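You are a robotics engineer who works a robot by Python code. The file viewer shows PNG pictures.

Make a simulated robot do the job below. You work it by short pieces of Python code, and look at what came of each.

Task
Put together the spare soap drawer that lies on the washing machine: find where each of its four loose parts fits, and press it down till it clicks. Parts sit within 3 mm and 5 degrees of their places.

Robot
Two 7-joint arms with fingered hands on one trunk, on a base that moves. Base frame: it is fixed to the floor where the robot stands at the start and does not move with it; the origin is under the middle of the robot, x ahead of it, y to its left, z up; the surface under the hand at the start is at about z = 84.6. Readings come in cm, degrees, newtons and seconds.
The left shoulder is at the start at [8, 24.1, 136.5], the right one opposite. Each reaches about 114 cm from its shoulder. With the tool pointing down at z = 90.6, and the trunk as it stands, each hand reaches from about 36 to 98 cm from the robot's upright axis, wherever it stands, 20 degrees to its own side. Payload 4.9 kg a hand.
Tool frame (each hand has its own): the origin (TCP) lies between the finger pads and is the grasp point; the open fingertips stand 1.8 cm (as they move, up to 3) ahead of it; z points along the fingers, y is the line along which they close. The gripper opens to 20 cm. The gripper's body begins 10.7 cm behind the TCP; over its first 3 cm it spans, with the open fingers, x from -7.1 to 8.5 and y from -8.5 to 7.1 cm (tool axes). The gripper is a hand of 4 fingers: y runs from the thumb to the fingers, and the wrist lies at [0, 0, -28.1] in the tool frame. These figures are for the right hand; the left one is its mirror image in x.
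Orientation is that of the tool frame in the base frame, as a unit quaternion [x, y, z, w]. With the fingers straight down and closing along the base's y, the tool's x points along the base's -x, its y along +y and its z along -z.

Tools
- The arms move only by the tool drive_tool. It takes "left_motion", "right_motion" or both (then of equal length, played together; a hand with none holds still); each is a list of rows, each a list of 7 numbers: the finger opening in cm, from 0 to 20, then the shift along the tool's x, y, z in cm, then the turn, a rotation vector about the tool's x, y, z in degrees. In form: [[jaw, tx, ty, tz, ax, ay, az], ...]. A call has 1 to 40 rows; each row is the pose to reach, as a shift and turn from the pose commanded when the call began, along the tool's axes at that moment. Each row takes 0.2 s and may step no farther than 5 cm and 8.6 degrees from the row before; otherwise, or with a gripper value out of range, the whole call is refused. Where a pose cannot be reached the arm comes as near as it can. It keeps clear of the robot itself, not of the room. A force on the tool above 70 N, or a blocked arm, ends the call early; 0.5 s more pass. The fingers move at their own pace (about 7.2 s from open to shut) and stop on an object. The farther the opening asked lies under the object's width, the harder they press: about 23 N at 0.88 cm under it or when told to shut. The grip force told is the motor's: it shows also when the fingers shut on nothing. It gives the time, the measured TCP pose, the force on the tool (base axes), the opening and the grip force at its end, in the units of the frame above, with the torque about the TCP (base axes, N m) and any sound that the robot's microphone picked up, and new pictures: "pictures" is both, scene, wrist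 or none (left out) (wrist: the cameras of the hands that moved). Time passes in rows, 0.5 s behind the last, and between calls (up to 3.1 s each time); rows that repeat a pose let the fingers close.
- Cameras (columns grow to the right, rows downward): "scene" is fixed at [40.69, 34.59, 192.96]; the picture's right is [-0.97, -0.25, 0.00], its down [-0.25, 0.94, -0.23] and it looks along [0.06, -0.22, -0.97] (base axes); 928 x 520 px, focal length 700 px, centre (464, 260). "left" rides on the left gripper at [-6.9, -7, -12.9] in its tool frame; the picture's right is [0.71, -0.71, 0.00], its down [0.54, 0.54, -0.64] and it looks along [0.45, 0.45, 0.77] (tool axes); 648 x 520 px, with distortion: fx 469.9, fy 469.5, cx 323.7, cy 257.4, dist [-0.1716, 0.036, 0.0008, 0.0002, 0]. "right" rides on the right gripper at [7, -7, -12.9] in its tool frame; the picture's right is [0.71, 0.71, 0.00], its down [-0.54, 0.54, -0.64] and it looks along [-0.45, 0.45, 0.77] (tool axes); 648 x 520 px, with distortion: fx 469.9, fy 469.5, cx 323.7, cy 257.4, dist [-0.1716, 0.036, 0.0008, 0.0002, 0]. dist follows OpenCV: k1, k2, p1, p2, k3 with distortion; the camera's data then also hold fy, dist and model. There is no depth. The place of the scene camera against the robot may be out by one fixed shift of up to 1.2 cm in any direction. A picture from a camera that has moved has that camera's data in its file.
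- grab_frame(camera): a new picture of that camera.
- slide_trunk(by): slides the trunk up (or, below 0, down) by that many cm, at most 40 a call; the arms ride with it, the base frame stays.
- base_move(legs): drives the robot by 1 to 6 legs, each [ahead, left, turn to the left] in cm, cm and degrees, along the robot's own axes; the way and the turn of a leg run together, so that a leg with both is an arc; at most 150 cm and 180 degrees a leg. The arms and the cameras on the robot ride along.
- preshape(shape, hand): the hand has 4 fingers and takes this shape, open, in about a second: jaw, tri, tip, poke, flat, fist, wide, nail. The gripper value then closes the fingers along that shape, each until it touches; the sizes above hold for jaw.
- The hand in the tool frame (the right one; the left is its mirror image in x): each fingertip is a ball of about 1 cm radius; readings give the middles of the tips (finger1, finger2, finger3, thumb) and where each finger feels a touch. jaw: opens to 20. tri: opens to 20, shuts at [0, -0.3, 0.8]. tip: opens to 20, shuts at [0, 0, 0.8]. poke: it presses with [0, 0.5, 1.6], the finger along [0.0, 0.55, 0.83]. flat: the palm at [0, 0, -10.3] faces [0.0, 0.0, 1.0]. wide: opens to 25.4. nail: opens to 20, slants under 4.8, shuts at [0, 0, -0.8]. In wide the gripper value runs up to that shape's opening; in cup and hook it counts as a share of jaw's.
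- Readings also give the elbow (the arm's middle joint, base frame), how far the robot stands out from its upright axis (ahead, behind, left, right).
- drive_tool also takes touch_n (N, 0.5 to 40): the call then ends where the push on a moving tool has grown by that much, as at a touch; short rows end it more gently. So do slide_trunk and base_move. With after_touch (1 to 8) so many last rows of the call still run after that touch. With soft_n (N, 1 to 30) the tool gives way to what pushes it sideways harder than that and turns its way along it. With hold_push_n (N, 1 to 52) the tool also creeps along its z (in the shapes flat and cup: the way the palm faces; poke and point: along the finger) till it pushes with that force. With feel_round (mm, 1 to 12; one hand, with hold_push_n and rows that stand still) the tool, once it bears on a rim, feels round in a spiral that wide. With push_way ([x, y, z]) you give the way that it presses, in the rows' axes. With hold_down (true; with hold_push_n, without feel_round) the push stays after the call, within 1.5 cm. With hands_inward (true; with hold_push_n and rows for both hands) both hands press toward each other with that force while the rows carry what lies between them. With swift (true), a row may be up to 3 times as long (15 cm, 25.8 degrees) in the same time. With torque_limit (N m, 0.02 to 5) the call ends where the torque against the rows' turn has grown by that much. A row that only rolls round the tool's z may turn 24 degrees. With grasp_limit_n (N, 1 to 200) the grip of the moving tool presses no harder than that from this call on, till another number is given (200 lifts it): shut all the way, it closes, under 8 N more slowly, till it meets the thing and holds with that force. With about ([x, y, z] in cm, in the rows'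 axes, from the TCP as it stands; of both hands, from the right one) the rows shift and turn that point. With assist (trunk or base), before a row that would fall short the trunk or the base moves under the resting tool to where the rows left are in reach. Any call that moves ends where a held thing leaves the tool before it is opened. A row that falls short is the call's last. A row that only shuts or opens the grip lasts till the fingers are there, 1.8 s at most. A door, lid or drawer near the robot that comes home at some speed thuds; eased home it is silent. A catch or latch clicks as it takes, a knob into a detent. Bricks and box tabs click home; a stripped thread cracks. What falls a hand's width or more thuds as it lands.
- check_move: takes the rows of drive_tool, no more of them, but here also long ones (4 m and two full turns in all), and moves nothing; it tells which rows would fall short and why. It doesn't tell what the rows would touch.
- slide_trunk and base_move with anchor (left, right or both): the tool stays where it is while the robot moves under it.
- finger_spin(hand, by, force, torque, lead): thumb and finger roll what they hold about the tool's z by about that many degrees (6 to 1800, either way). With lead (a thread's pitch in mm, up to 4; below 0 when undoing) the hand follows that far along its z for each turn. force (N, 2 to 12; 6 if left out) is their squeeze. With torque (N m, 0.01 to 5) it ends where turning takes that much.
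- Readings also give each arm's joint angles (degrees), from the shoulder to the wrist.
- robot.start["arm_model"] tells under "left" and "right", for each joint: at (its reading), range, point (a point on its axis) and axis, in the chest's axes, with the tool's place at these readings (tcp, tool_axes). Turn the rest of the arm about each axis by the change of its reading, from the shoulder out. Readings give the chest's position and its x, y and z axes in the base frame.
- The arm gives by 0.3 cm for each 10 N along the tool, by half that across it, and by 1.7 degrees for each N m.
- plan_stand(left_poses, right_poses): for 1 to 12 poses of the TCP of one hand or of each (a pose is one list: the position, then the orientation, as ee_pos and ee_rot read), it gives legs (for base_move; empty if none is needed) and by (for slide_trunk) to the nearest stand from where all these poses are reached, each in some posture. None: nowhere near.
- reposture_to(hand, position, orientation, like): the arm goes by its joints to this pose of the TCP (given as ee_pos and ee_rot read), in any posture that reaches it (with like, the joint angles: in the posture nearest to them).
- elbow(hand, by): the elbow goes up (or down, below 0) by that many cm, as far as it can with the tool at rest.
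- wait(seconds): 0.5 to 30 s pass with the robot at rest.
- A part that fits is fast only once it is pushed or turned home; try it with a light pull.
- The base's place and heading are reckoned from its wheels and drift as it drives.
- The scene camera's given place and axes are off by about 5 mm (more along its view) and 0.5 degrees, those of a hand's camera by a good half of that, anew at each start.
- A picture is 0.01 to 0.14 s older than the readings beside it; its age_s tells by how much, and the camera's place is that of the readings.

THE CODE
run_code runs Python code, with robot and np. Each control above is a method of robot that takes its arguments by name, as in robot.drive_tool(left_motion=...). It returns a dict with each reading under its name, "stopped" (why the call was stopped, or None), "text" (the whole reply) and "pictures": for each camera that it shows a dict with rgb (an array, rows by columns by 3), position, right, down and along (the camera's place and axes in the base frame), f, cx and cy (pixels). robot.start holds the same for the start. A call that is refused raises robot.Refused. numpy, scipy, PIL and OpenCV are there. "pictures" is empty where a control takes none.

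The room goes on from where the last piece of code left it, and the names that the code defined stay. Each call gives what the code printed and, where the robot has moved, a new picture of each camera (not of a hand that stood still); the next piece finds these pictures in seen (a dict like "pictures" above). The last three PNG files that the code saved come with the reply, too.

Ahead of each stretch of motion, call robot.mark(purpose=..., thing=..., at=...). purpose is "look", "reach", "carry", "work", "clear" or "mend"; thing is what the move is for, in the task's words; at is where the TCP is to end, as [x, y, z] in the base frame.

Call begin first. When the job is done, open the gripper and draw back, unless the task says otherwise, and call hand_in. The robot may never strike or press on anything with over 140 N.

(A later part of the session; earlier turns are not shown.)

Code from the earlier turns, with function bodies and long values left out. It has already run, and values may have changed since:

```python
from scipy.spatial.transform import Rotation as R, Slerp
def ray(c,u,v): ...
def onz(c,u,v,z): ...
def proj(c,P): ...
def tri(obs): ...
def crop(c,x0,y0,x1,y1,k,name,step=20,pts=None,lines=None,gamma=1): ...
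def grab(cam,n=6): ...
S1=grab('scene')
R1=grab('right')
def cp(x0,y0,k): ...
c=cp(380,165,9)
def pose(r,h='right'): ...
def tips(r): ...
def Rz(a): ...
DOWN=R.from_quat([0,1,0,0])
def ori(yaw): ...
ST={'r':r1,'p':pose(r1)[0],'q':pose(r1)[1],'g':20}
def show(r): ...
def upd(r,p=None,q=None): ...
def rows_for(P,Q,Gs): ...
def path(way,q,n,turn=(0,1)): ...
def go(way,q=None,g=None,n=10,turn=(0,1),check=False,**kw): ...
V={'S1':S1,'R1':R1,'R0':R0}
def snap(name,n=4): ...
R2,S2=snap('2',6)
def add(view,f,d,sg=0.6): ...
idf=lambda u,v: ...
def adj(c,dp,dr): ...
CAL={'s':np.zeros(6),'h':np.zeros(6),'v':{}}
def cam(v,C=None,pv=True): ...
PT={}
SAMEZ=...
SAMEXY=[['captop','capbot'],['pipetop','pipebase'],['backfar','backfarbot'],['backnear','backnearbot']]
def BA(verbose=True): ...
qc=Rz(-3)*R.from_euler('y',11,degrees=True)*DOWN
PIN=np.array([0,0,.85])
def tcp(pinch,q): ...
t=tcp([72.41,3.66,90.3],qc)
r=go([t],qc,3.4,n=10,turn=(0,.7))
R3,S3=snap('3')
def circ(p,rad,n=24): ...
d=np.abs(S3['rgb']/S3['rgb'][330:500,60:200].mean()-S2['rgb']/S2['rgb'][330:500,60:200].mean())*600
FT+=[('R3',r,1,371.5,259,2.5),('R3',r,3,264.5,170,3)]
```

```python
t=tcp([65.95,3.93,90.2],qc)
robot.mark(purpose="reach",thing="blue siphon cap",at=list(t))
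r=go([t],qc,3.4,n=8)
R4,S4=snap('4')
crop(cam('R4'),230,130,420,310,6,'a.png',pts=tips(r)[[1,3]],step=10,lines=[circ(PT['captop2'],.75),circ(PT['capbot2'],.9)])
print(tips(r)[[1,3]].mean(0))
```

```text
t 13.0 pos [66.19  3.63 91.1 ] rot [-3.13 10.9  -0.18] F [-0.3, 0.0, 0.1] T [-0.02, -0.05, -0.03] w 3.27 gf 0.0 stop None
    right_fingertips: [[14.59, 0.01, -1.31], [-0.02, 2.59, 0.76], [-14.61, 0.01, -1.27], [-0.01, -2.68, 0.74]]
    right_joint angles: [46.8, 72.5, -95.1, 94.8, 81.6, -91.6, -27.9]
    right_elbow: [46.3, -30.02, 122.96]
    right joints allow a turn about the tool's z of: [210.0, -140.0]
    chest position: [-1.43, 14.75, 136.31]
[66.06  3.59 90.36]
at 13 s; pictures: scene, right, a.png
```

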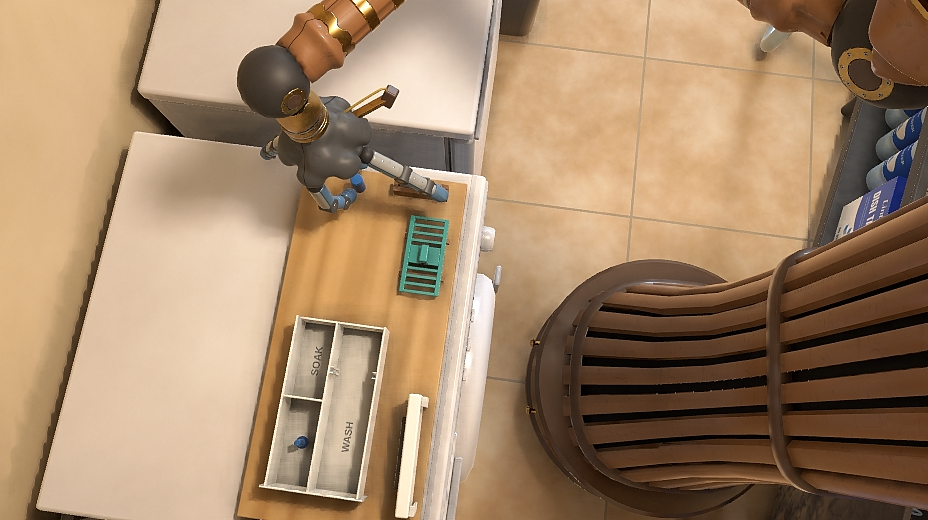

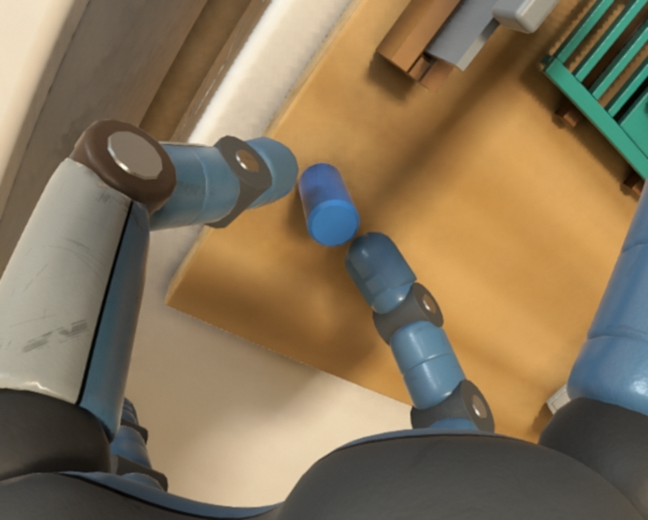

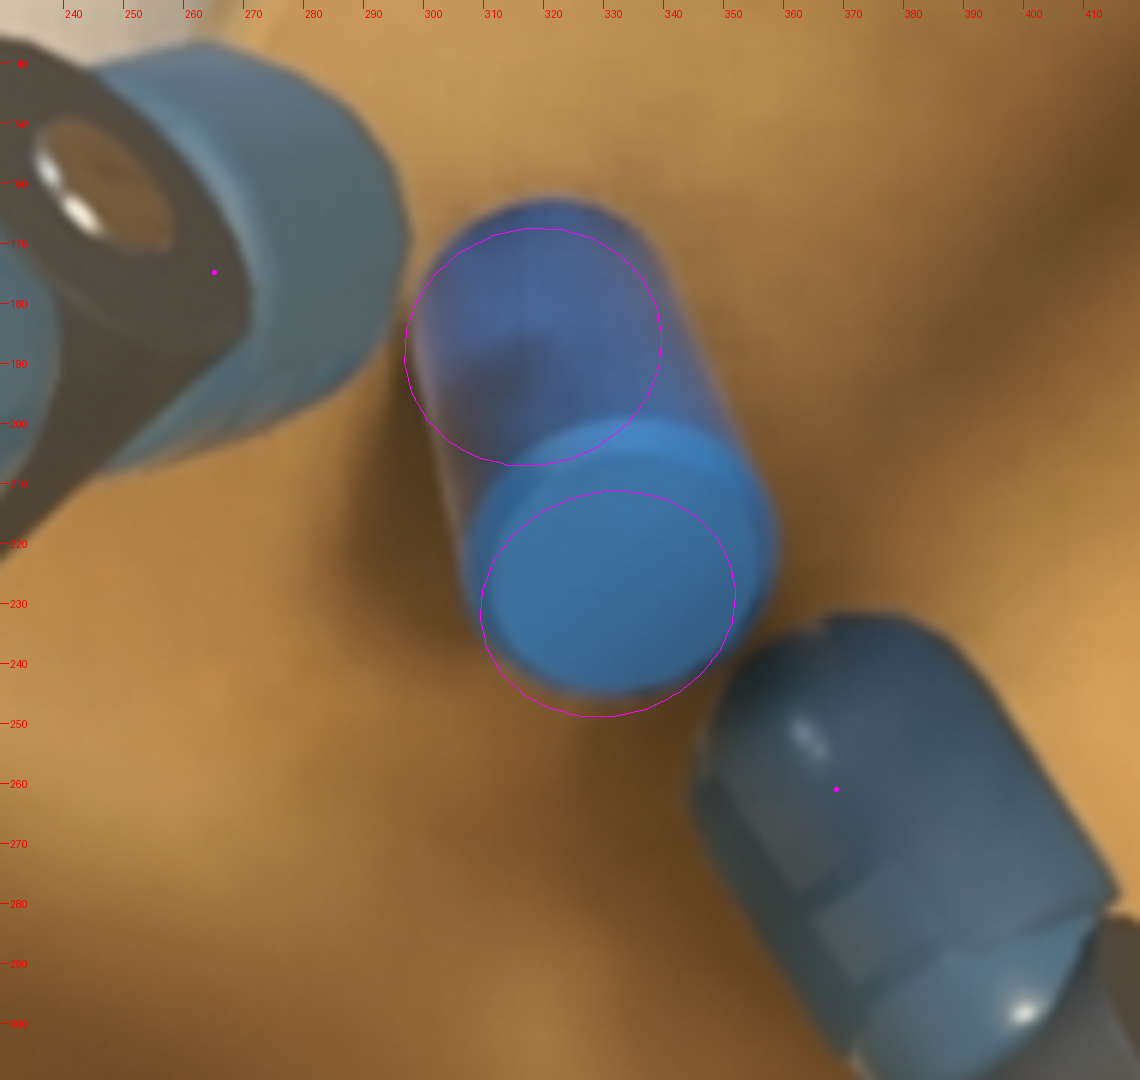

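```python
def camR(c): return R.from_matrix(np.stack([c['right'],c['down'],c['along']],1))
MP=[];MQ=[]
for v in ['R0','R1','R1b','R2','R3','R4']:
    cc=V[v];p,q=pose(cc['r'])
    MP.append(q.inv().apply(cc['position']-p));MQ.append(q.inv()*camR(cc))
    print(v,MP[-1],(MQ[-1]*MQ[0].inv()).as_rotvec(degrees=True), (cc['position']-cc['r']['pictures']['right']['position']) if 'right' in cc['r']['pictures'] else '')
g=robot.grab_frame(camera='right');print(g.keys());print(g['text'])
```

```text
R0 [  7.06  -7.1  -12.99] [0. 0. 0.] [0. 0. 0.]
R1 [  6.97  -7.05 -13.06] [-0.06 -0.08  0.05] 
R1b [  6.98  -7.1  -12.87] [-0.01 -0.14 -0.01] 
R2 [  6.94  -6.99 -12.9 ] [ 0.07 -0.02  0.08] 
R3 [  6.93  -6.79 -13.1 ] [ 0.05 -0.09  0.13] 
R4 [  6.97  -6.96 -12.99] [-0.1   0.04 -0.03] 
dict_keys(['stopped', 'text', 'taken', 'pictures'])
taken
at 13 s; pictures: none, as the robot has not moved
```

```python
MNT={}
def mount():
    MP=[];MQ=[]
    for v,cc in V.items():
        if v[0]=='R':
            p,q=pose(cc['r']);MP.append(q.inv().apply(cc['position']-p));MQ.append(q.inv()*camR(cc))
    MNT['p']=np.mean(MP,0);MNT['q']=R.concatenate(MQ).mean()
    for v,cc in V.items():
        if v[0]=='R':
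            p,q=pose(cc['r']);q2=camR(cc)*MNT['q'].inv()
            qq=R.concatenate([q,q2]).mean();p2=cc['position']-qq.apply(MNT['p'])
            cc['tp']=(p+p2)/2;cc['tq']=qq
def toolcam(C=None,rgb=None):
    C=C or CAL
    M=(R.from_rotvec(C['h'][3:],degrees=True)*MNT['q']).as_matrix()
    cc=dict(R1);cc.update(position=MNT['p']+C['h'][:3],right=M[:,0],down=M[:,1],along=M[:,2])
    if rgb is not None:cc['rgb']=rgb
    return cc
def tpose(v,C=None,pv=True):
    C=C or CAL;e=C['v'].get(v,np.zeros(6))*pv
    return V[v]['tp']+e[:3],R.from_rotvec(e[3:],degrees=True)*V[v]['tq']
def cam(v,C=None,pv=True):
    C=C or CAL
    if v[0]=='S': return adj(V.get(v,S1),C['s'][:3],C['s'][3:])
    cc=toolcam(C,V[v]['rgb'])
    p,q=tpose(v,C) if pv else pose(V[v]['r'])
    M=q.as_matrix()
    cc['position']=p+M@cc['position']
    for k in('right','down','along'):cc[k]=M@cc[k]
    return cc
_snap=snap
def snap(name,n=4):
    o=_snap(name,n);mount();return o
mount()
add('R4',cp(230,130,6),{'captop2':(621,570),'capbot2':(544,317)},.8)
add('R4',idf,{'bc':(165,304.5)},1)
BA(False)
p,q=tpose('R4');print(p,ST['p'])
print('cap axis in tool',q.inv().apply(PT['captop2']-[0,0,.6]-p),PT['captop2'],PT['pipetop'])
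crop(cam('R4'),360,0,648,210,4.5,'a.png',step=10)
```

```text
cost 28.95493058284745 238 135
s [ 0.48  0.03 -0.7   0.11  0.21 -0.08] [0.3  0.3  0.34 0.2  0.19 0.15] 
h [-0.03  0.1  -0.04  0.36 -0.22 -0.5 ] [0.08 0.08 0.09 0.17 0.16 0.18]
R0 [-0.23  0.28 -0.   -0.01  0.02 -0.02]
R1 [-0.01  0.01 -0.03  0.    0.    0.06]
R1b [ 0.03 -0.05  0.02 -0.01 -0.03 -0.01]
R2 [-0.   -0.02 -0.03 -0.03 -0.02  0.  ]
R3 [-0.08 -0.    0.01  0.01 -0.    0.  ]
R4 [ 0.07  0.03  0.03  0.   -0.01 -0.01]
[66.26  3.68 91.13] [66.11  3.92 91.03]
cap axis in tool [0.22 0.15 0.89] [65.89  3.85 90.91] [62.85 43.4  90.24]
at 13 s; pictures: a.png
```

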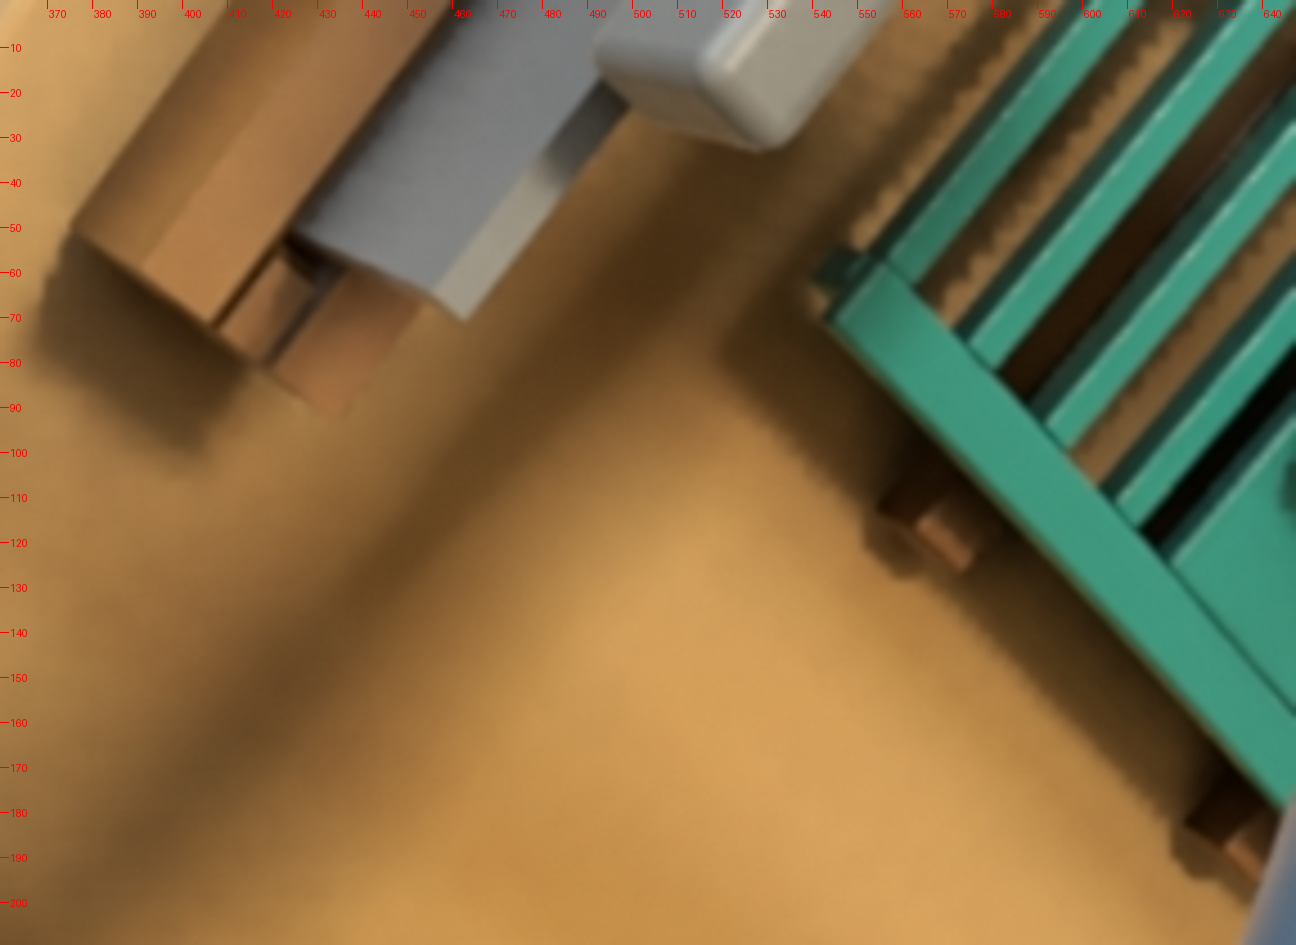

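```python
t=ST['p']+[-.22,.18,-.05]
robot.mark(purpose="reach",thing="blue siphon cap",at=list(t))
rows=rows_for([t]*7,[qc]*7,[3.4,3.0,2.4,1.8,0,0,0]);ST['g']=0
r=upd(robot.drive_tool(right_motion=rows,grasp_limit_n=18),t,qc)
R5,S5=snap('5')
crop(cam('R5'),230,130,420,310,6,'a.png',pts=tips(r)[[1,3]],step=10,lines=[circ(PT['captop2'],.75),circ(PT['capbot2'],.9)])
```

```text
t 15.4 pos [66.04  3.97 91.13] rot [-3.13 11.02 -0.19] F [1.0, -0.6, -0.5] T [0.0, 0.01, 0.04] w 2.57 gf 18.2 stop None
    right_mean force: [0.06, 0.2, -0.09]
    right_fingertips: [[11.71, 0.03, 0.55], [-0.06, 1.55, 0.39], [-11.72, -0.03, 0.57], [-0.04, -1.74, 0.54]]
    right_touch: [-, [0.0, 0.88, 0.52], -, [0.07, -1.02, 0.53]]
    right_joint angles: [46.6, 72.4, -95.1, 94.9, 81.6, -91.7, -27.6]
    right_elbow: [46.73, -29.9, 122.46]
    right joints allow a turn about the tool's z of: [210.0, -140.0]
    chest position: [-1.42, 14.76, 136.31]
at 15 s; pictures: scene, right, a.png
```

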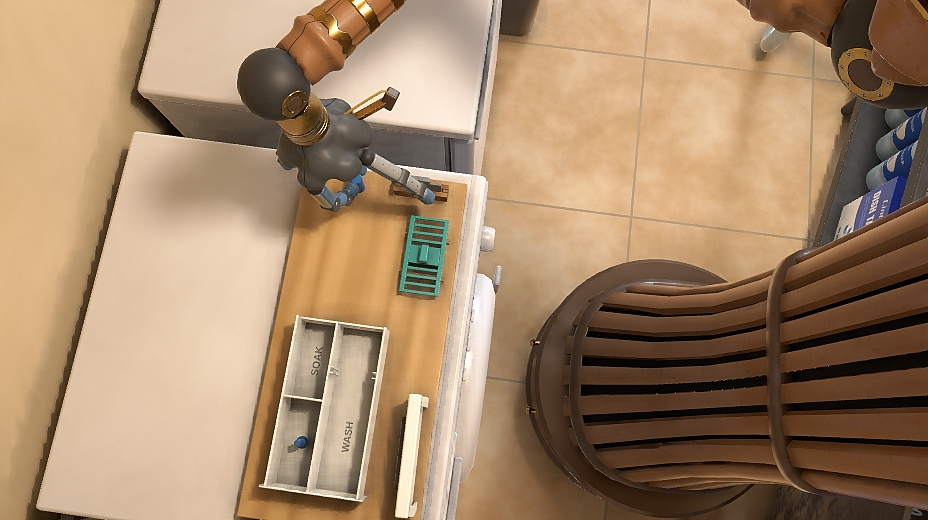

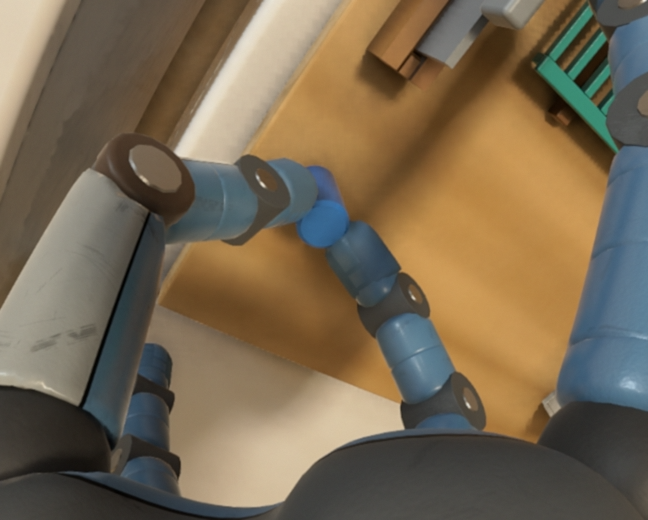

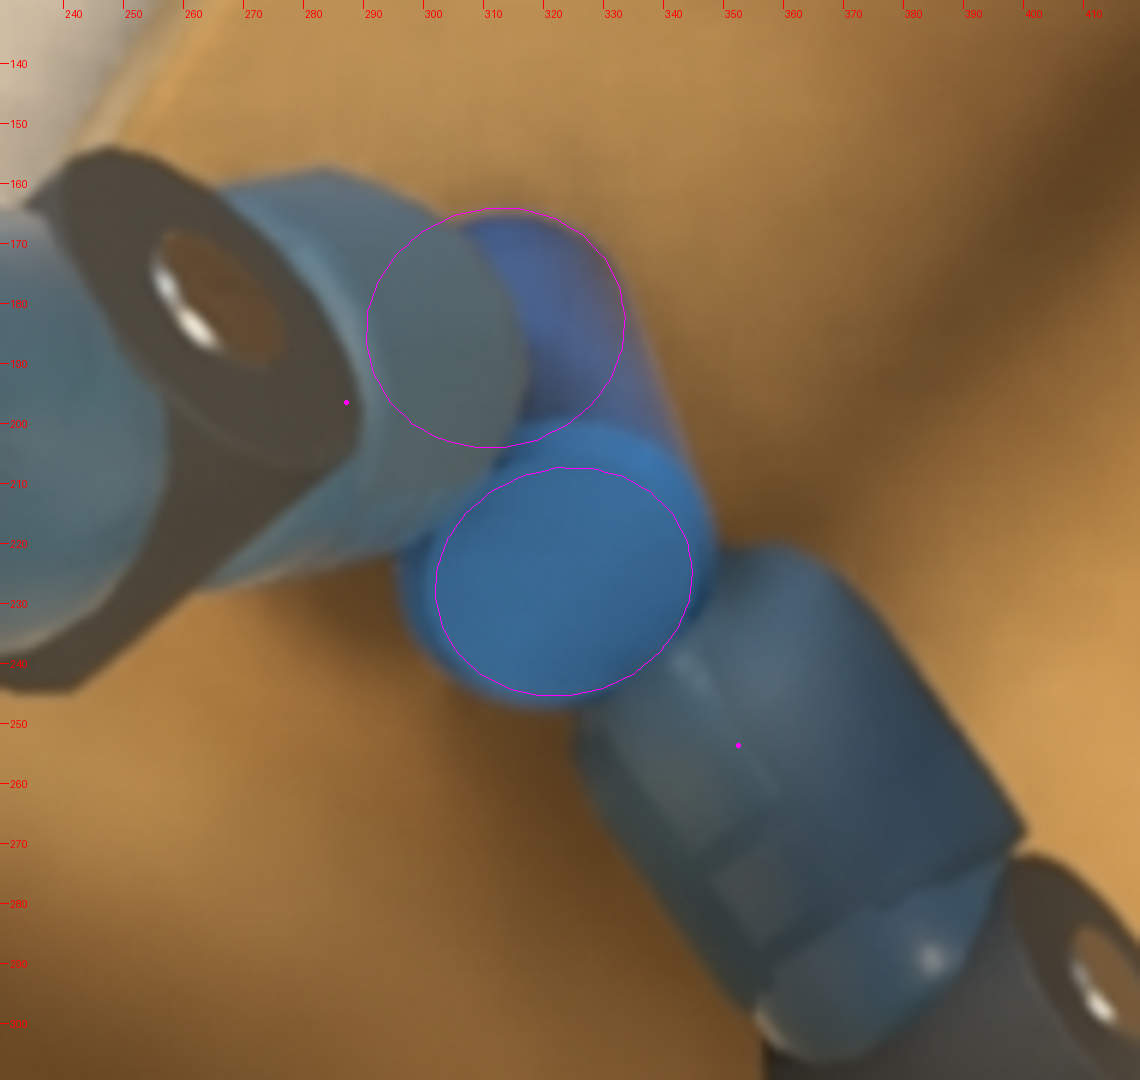

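```python
off=ST['p']-PT['capbot2'];print(off)
t=PT['pipetop']+off+[0,0,4.4]
robot.mark(purpose="carry",thing="blue siphon cap",at=list(PT['pipebase']+off))
r=go([ST['p']+[0,0.5,9],t+[0,-8,2],t],qc,0,n=22)
R6,S6=snap('6')
crop(cam('R6'),230,90,420,270,6,'a.png',step=10,lines=[circ(PT['pipetop'],.45),circ(PT['pipebase'],.9)])
crop(cam('R6'),0,0,648,440,2,'b.png',step=50,pts=np.array([PT[n] for n in ['crossfar','crossmid','flfar','flnear','midfront']]))
```

```text
[0.01 0.26 3.79]
t 20.8 pos [62.72 43.6  98.33] rot [-3.02 10.79 -0.29] F [0.1, 0.2, 0.5] T [-0.03, 0.03, -0.01] w 2.57 gf 18.0 stop None
    right_fingertips: [[11.55, 0.0, 0.61], [-0.01, 1.5, 0.55], [-11.57, -0.01, 0.53], [-0.04, -1.74, 0.54]]
    right_touch: [-, [0.0, 0.91, 0.46], -, [-0.06, -1.03, 0.47]]
    right_joint angles: [-0.6, 78.2, -84.7, 64.4, 87.3, -91.8, -12.5]
    right_elbow: [52.48, 4.51, 127.83]
    right joints allow a turn about the tool's z of: [180.0, -150.0]
    chest position: [-1.4, 15.04, 136.53]
at 21 s; pictures: scene, right, a.png, b.png
```

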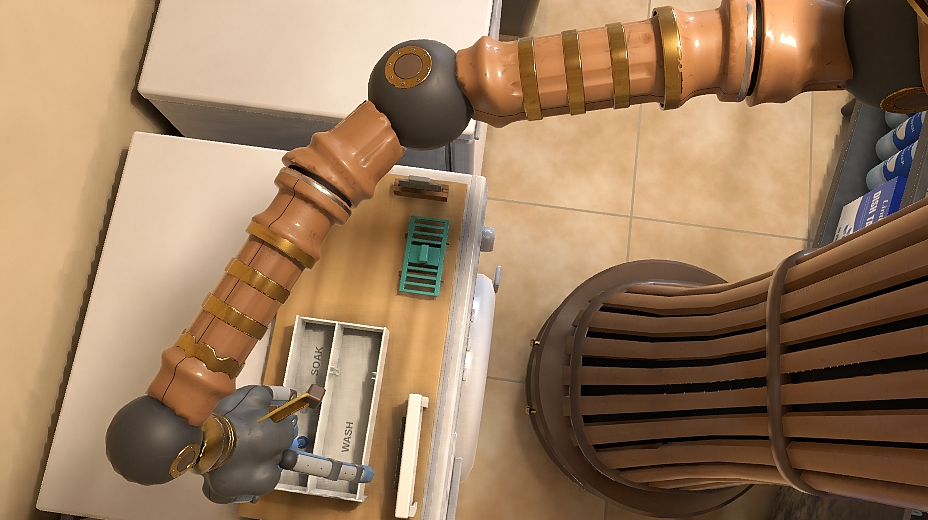

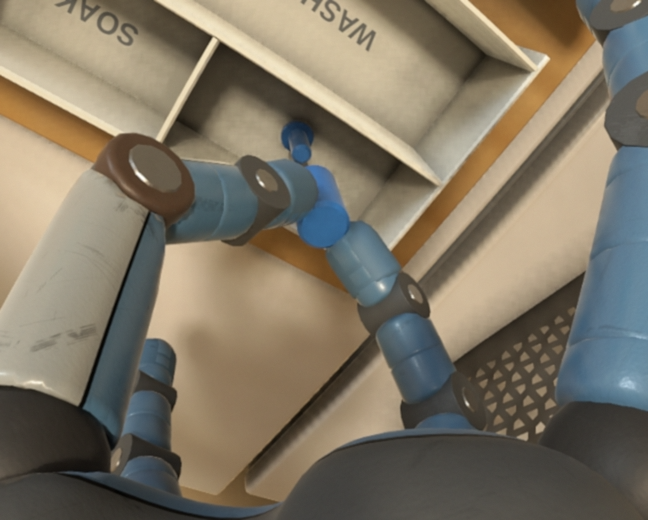

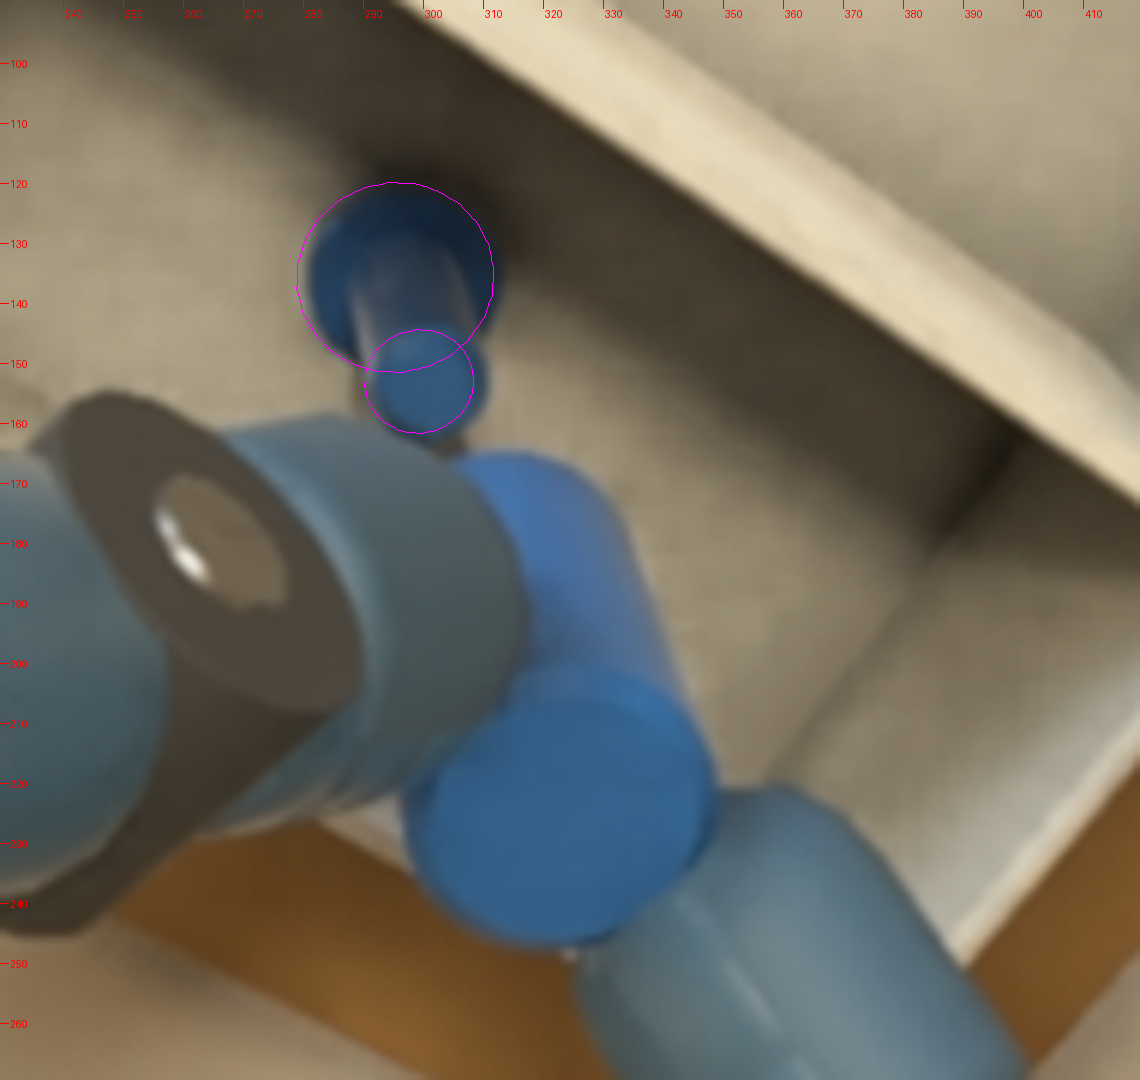

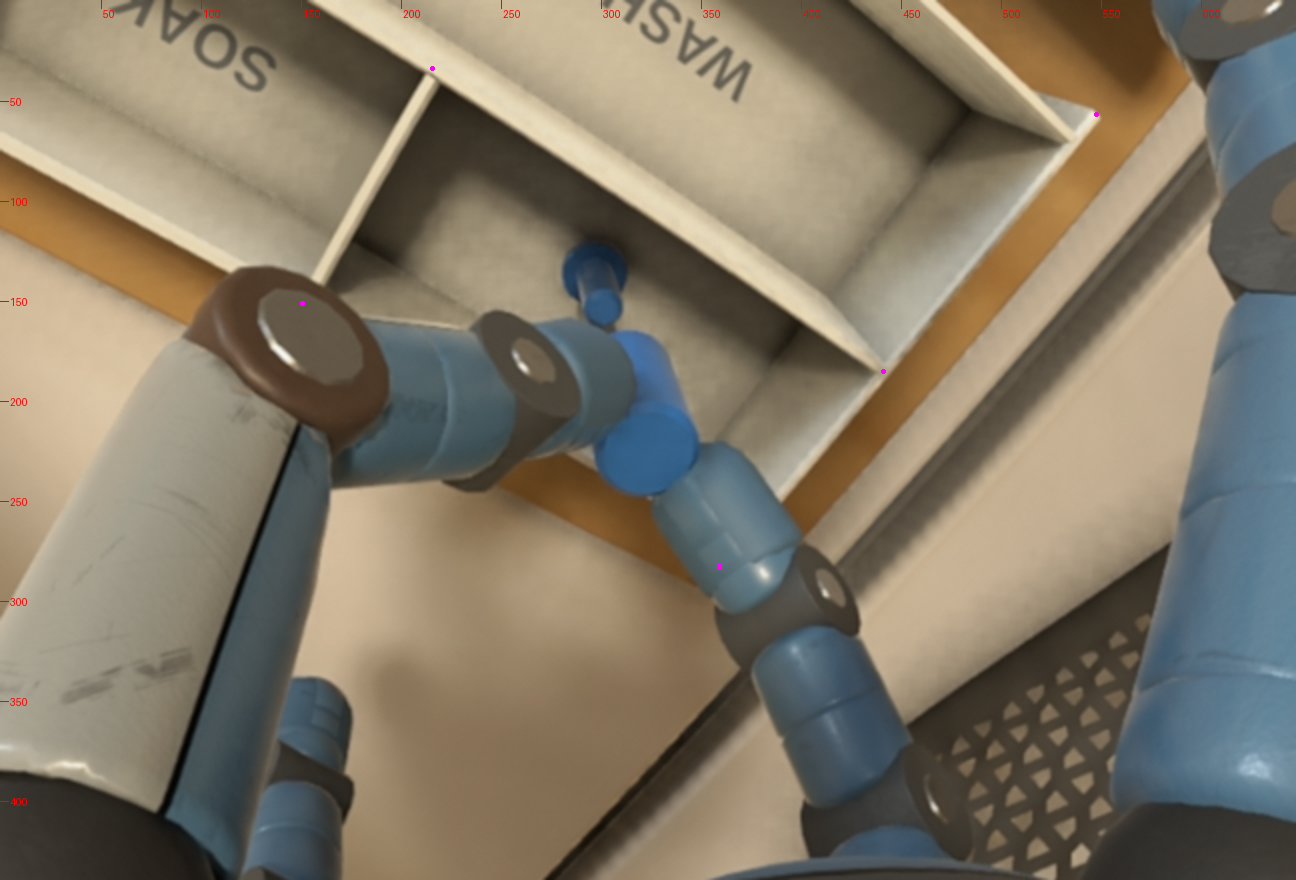

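```python
add('R6',cp(230,90,6),{'pipetop':(430,384),'pipebase':(407,275)},.7)
add('R6',cp(0,0,2),{'crossmid':(436,69),'flnear':(1100,115),'midfront':(884,374)},1.2)
BA(False)
p,q=tpose('R6');c6=cam('R6')
print(p,ST['p'],PT['pipetop'],PT['pipebase'])
for dz in (3.75,3.85,3.95):
    print(dz,onz(c6,312.6,184.3,p[2]-dz),onz(c6,322.8,226.5,p[2]-dz+3.7))
cb=onz(c6,312.6,184.3,p[2]-3.82);ct=onz(c6,322.8,226.5,p[2]-.12)
print('pipe seen',onz(c6,*cp(230,90,6)(430,384),PT['pipetop'][2]))
crop(c6,260,110,370,260,8,'a.png',step=10,lines=[circ(PT['pipetop'],.47),circ(PT['pipebase'],.9),circ(cb,.9),circ(ct,.75),circ(ct-[0,0,.2],.9)])
crop(c6,380,0,600,260,5,'b.png',step=10)
```

```text
cost 30.26441280029347 254 141
s [ 0.47 -0.02 -0.52  0.16  0.24 -0.05] [0.29 0.3  0.24 0.18 0.18 0.1 ] 
h [-0.02  0.08 -0.06  0.3  -0.23 -0.55] [0.07 0.07 0.09 0.14 0.14 0.14]
R0 [-0.24  0.25 -0.   -0.01  0.02 -0.02]
R1 [-0.01  0.02 -0.03  0.01  0.01  0.05]
R1b [ 0.02 -0.04  0.02 -0.   -0.02 -0.01]
R2 [-0.   -0.02 -0.04 -0.03 -0.02 -0.  ]
R3 [-0.08  0.    0.01  0.01  0.    0.  ]
R4 [ 0.07  0.03  0.03  0.   -0.01 -0.01]
R6 [ 0.01 -0.02 -0.   -0.01 -0.02  0.01]
[62.76 43.58 98.3 ] [62.86 43.66 98.43] [62.82 43.48 90.22] [62.81 43.48 87.36]
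3.75 [62.6  43.45 94.55] [62.61 43.43 98.25]
3.85 [62.62 43.49 94.45] [62.64 43.47 98.15]
3.95 [62.65 43.53 94.35] [62.67 43.52 98.05]
pipe seen [62.82 43.48 90.22]
at 21 s; pictures: a.png, b.png
```

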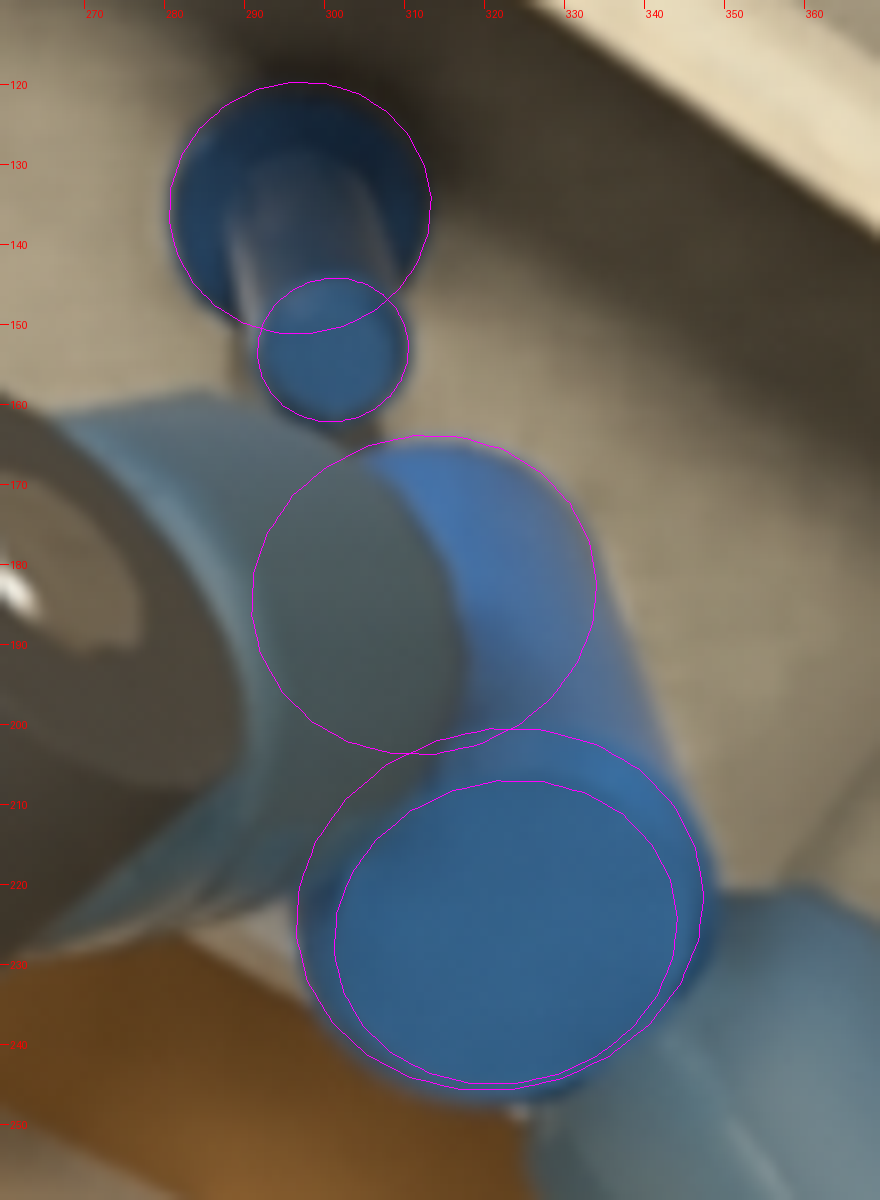

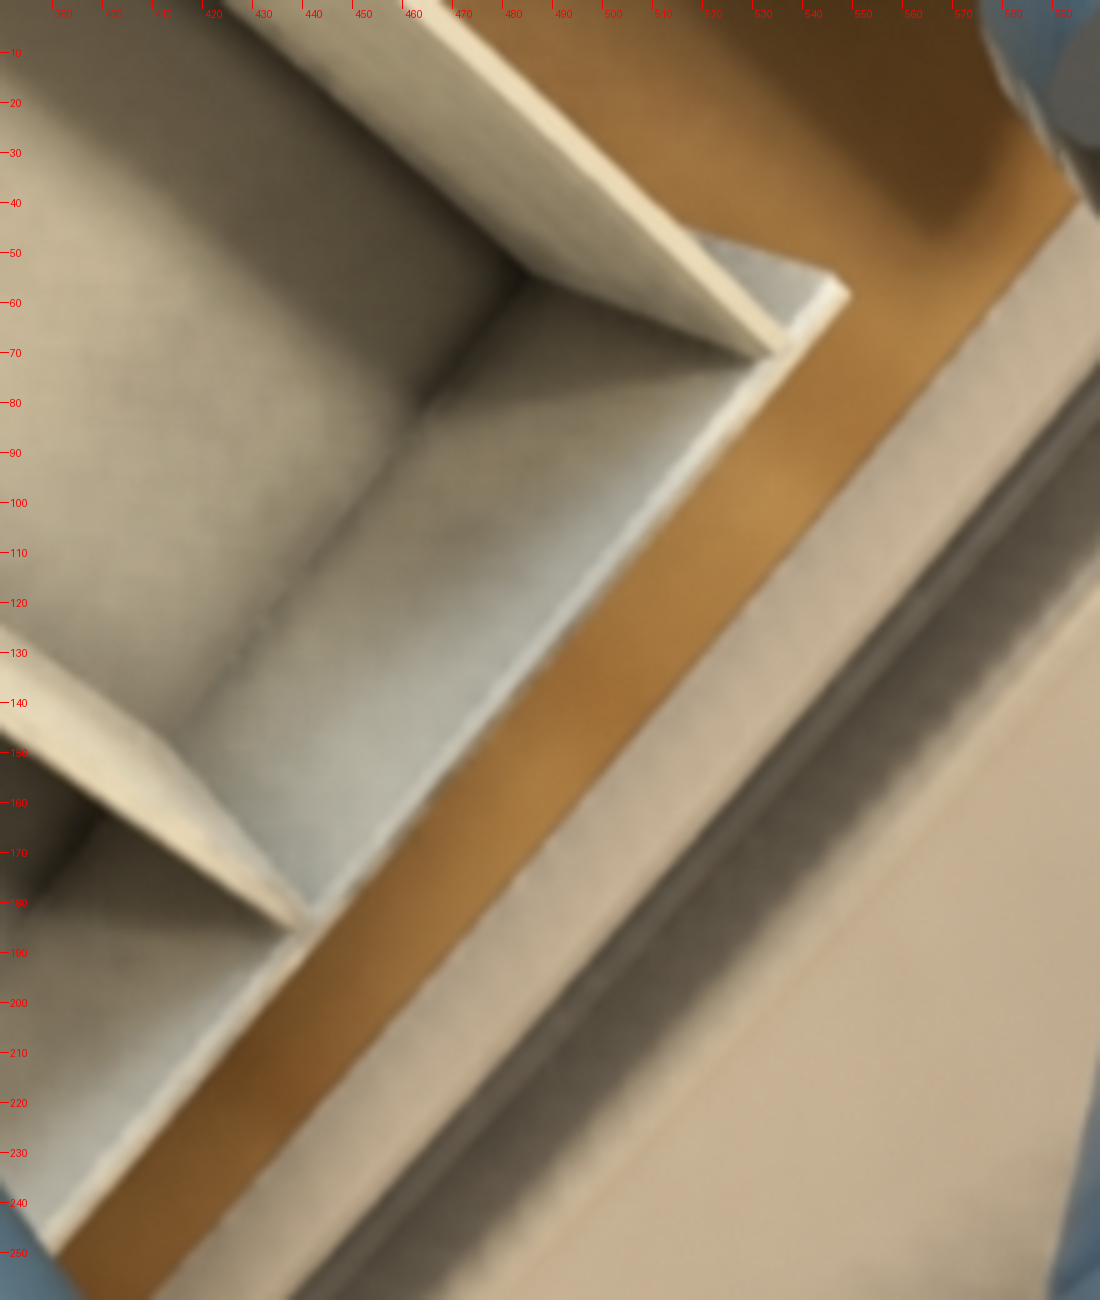

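```python
t=ST['p']+[.17,-.03,-3.9]
r=go([t],qc,0,n=8,touch_n=5)
R7,S7=snap('7')
crop(cam('R7'),130,0,600,300,3,'a.png',step=20,pts=np.array([PT[n] for n in ['crossmid','flnear','midfront']]),lines=[circ(PT['pipetop'],.47),circ(PT['pipebase'],.9)])
crop(cam('R7'),260,130,370,260,8,'b.png',step=10,lines=[circ(PT['pipetop'],.47),circ(PT['pipebase'],.9),circ(PT['pipetop']+[0,0,.35],.9)],gamma=.7)
print(tpose('R7')[0])
```

```text
t 23.1 pos [63.03 43.57 94.55] rot [-3.02 10.79 -0.29] F [-0.1, 0.1, 0.2] T [0.0, 0.01, 0.01] w 2.57 gf 17.4 stop None
    right_fingertips: [[11.55, 0.0, 0.61], [-0.01, 1.5, 0.55], [-11.57, -0.01, 0.53], [-0.04, -1.74, 0.54]]
    right_touch: [-, [-0.05, 0.98, 0.53], -, [0.04, -1.05, 0.5]]
    right_joint angles: [-1.3, 76.1, -86.3, 61.9, 86.2, -89.2, -14.3]
    right_elbow: [51.83, 4.97, 125.67]
    right joints allow a turn about the tool's z of: [190.0, -150.0]
    chest position: [-1.4, 15.04, 136.53]
[62.99 43.63 94.48]
at 23 s; pictures: scene, right, a.png, b.png
```

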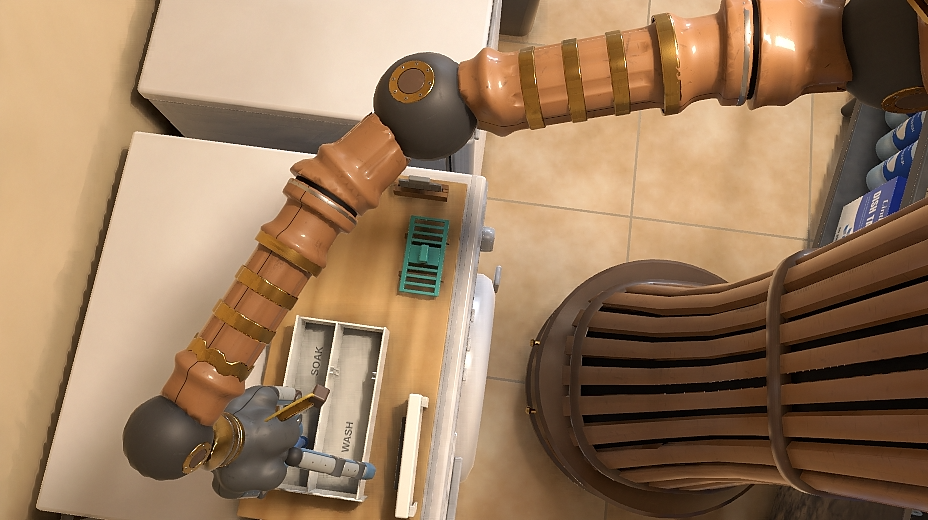

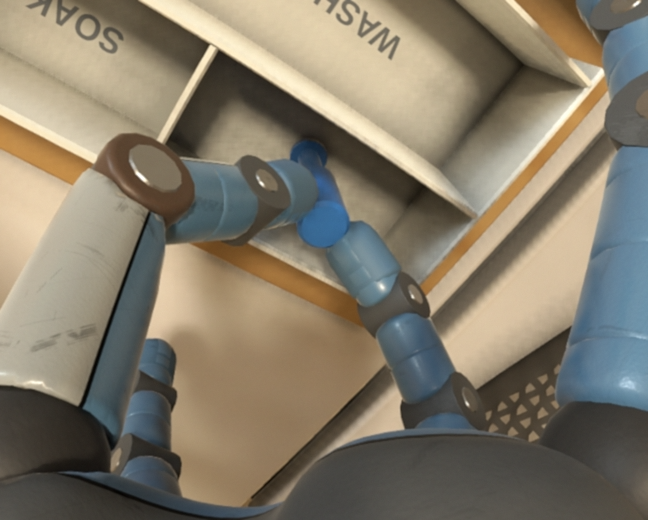

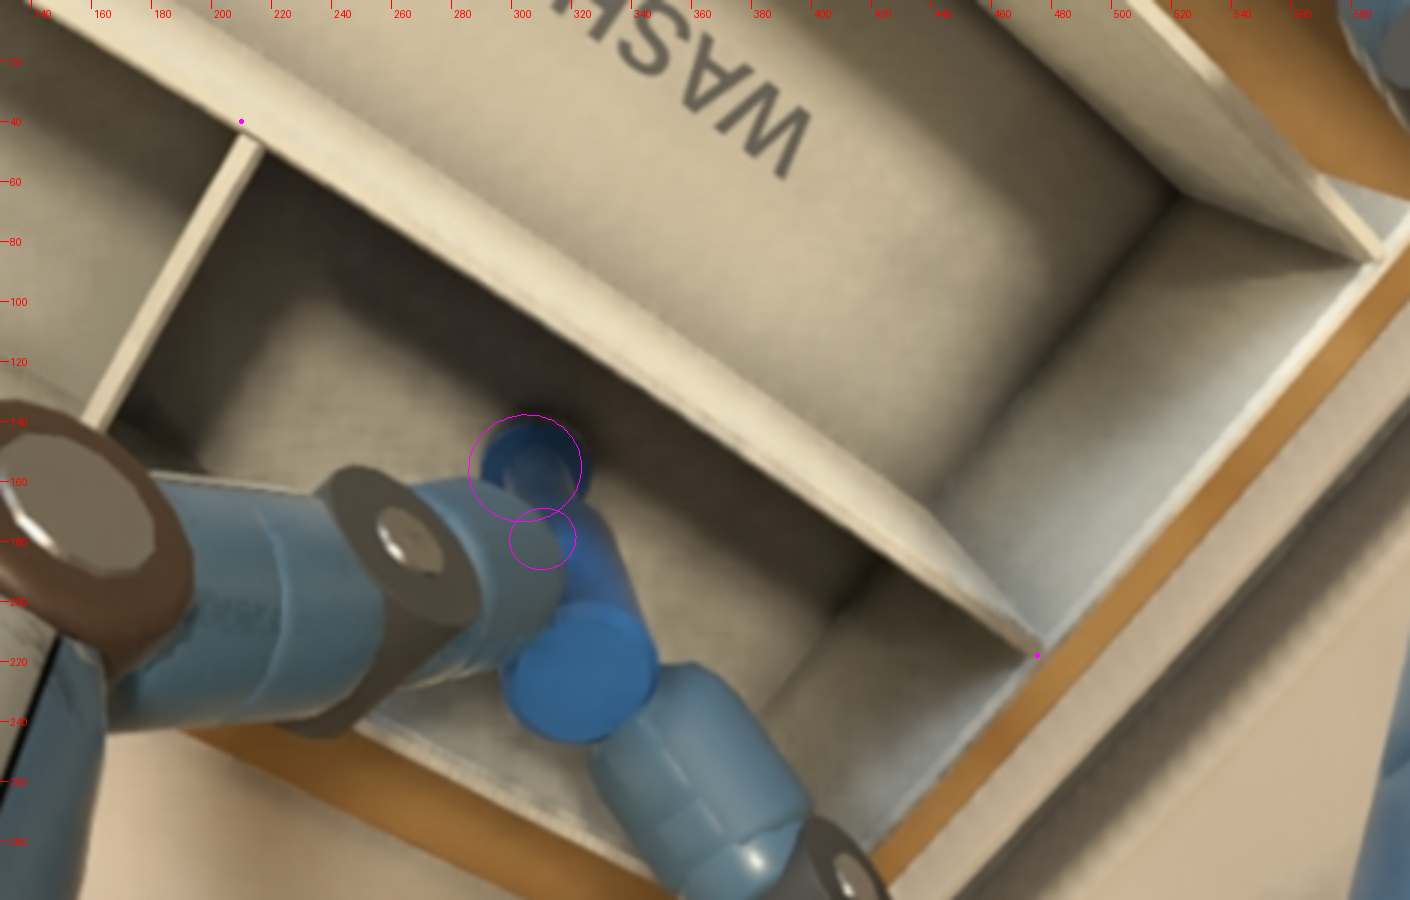

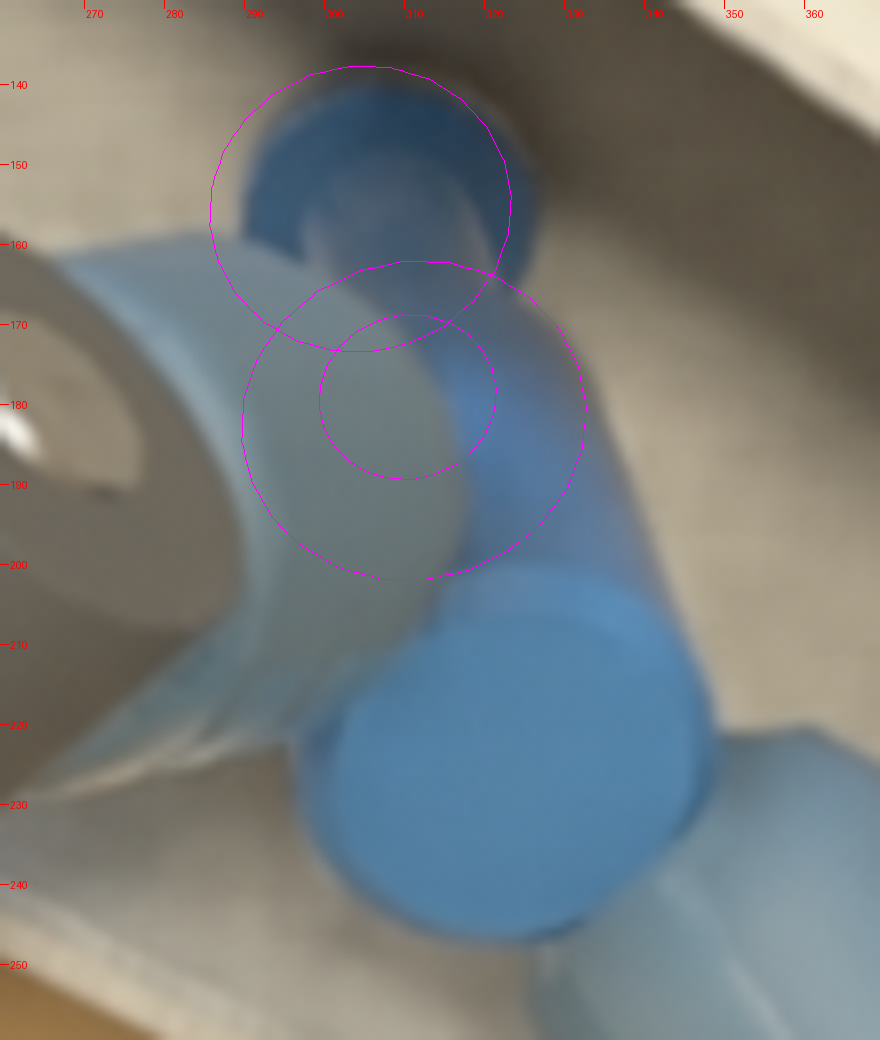

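```python
p0=ST['p'].copy()
P=[p0+[-.07,.02,-dz] for dz in np.arange(.15,3.5,.2)]
rows=rows_for(P,[qc]*len(P),[0]*len(P))
r=upd(robot.drive_tool(right_motion=rows,touch_n=5),P[-1],qc)
```

```text
t 27.1 pos [63.01 43.49 91.84] rot [-3.02 10.79 -0.29] F [0.6, 0.8, 2.0] T [-0.02, 0.04, 0.02] w 2.56 gf 18.3 stop stopped in row 17 (right hand): the force on the tool changed by as much as was asked; the commanded pose now lies on the row's line, as far along as the tool got
    right_fingertips: [[11.55, 0.0, 0.61], [0.01, 1.54, 0.41], [-11.57, -0.01, 0.53], [-0.04, -1.74, 0.54]]
    right_touch: [-, [-0.01, 0.84, 0.61], -, [0.03, -1.0, 0.5]]
    right_joint angles: [-1.8, 74.1, -86.6, 60.5, 84.6, -87.9, -15.3]
    right_elbow: [51.16, 4.9, 124.46]
    right joints allow a turn about the tool's z of: [190.0, -150.0]
    chest position: [-1.41, 15.04, 136.52]
    stopped in row 17 (right hand): the force on the tool changed by as much as was asked; the commanded pose now lies on the row's line, as far along as the tool got
at 27 s; pictures: scene, right
```

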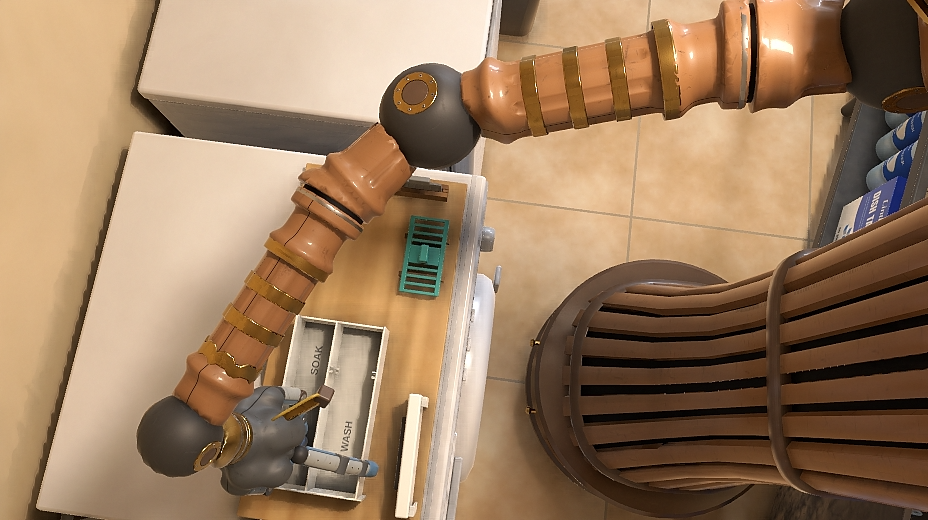

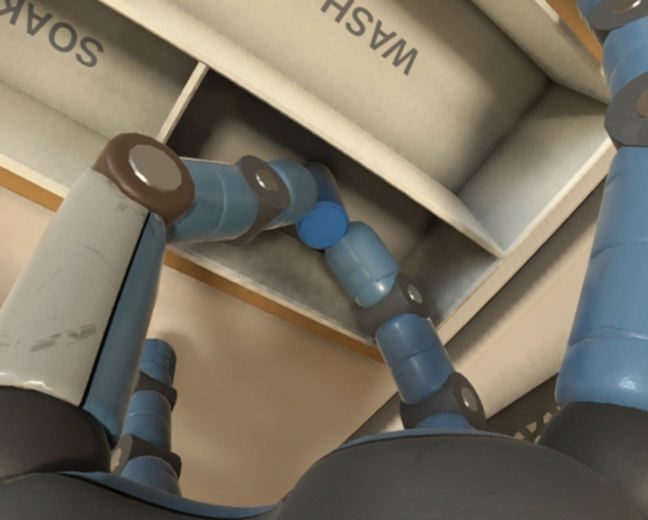

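```python
robot.mark(purpose="work",thing="blue siphon cap",at=[63.0,43.5,91.3])
def line(d,n,g=None,hold=0,**kw):
    if g is None:g=ST['g']
    p0=ST['p'].copy();q=ST['q']
    P=[p0+np.array(d,float)*(i+1)/n for i in range(n)];P+=[P[-1]]*hold
    ST['g']=g
    return upd(robot.drive_tool(right_motion=rows_for(P,[q]*len(P),[g]*len(P)),**kw),P[-1],q)
r=line([0,0,-1.1],9,hold=2,touch_n=22)
```

```text
t 29.4 pos [62.95 43.76 91.32] rot [-3.12 10.56 -0.17] F [2.3, -2.9, 17.2] T [-0.05, -0.05, -0.03] w 2.7 gf 18.5 stop None
    right_mean force: [1.56, -2.81, 17.44]
    right_fingertips: [[11.55, 0.0, 0.61], [0.04, 1.4, 0.26], [-11.57, -0.01, 0.53], [0.0, -1.81, 0.46]]
    right_touch: [-, [0.04, 0.78, 0.34], -, [0.0, -1.1, 0.49]]
    right_joint angles: [-2.4, 73.8, -86.4, 59.4, 84.3, -87.7, -15.8]
    right_elbow: [51.4, 5.49, 124.26]
    right joints allow a turn about the tool's z of: [190.0, -150.0]
    chest position: [-1.5, 14.94, 136.44]
    heard: snap
at 29 s; pictures: scene, right
```

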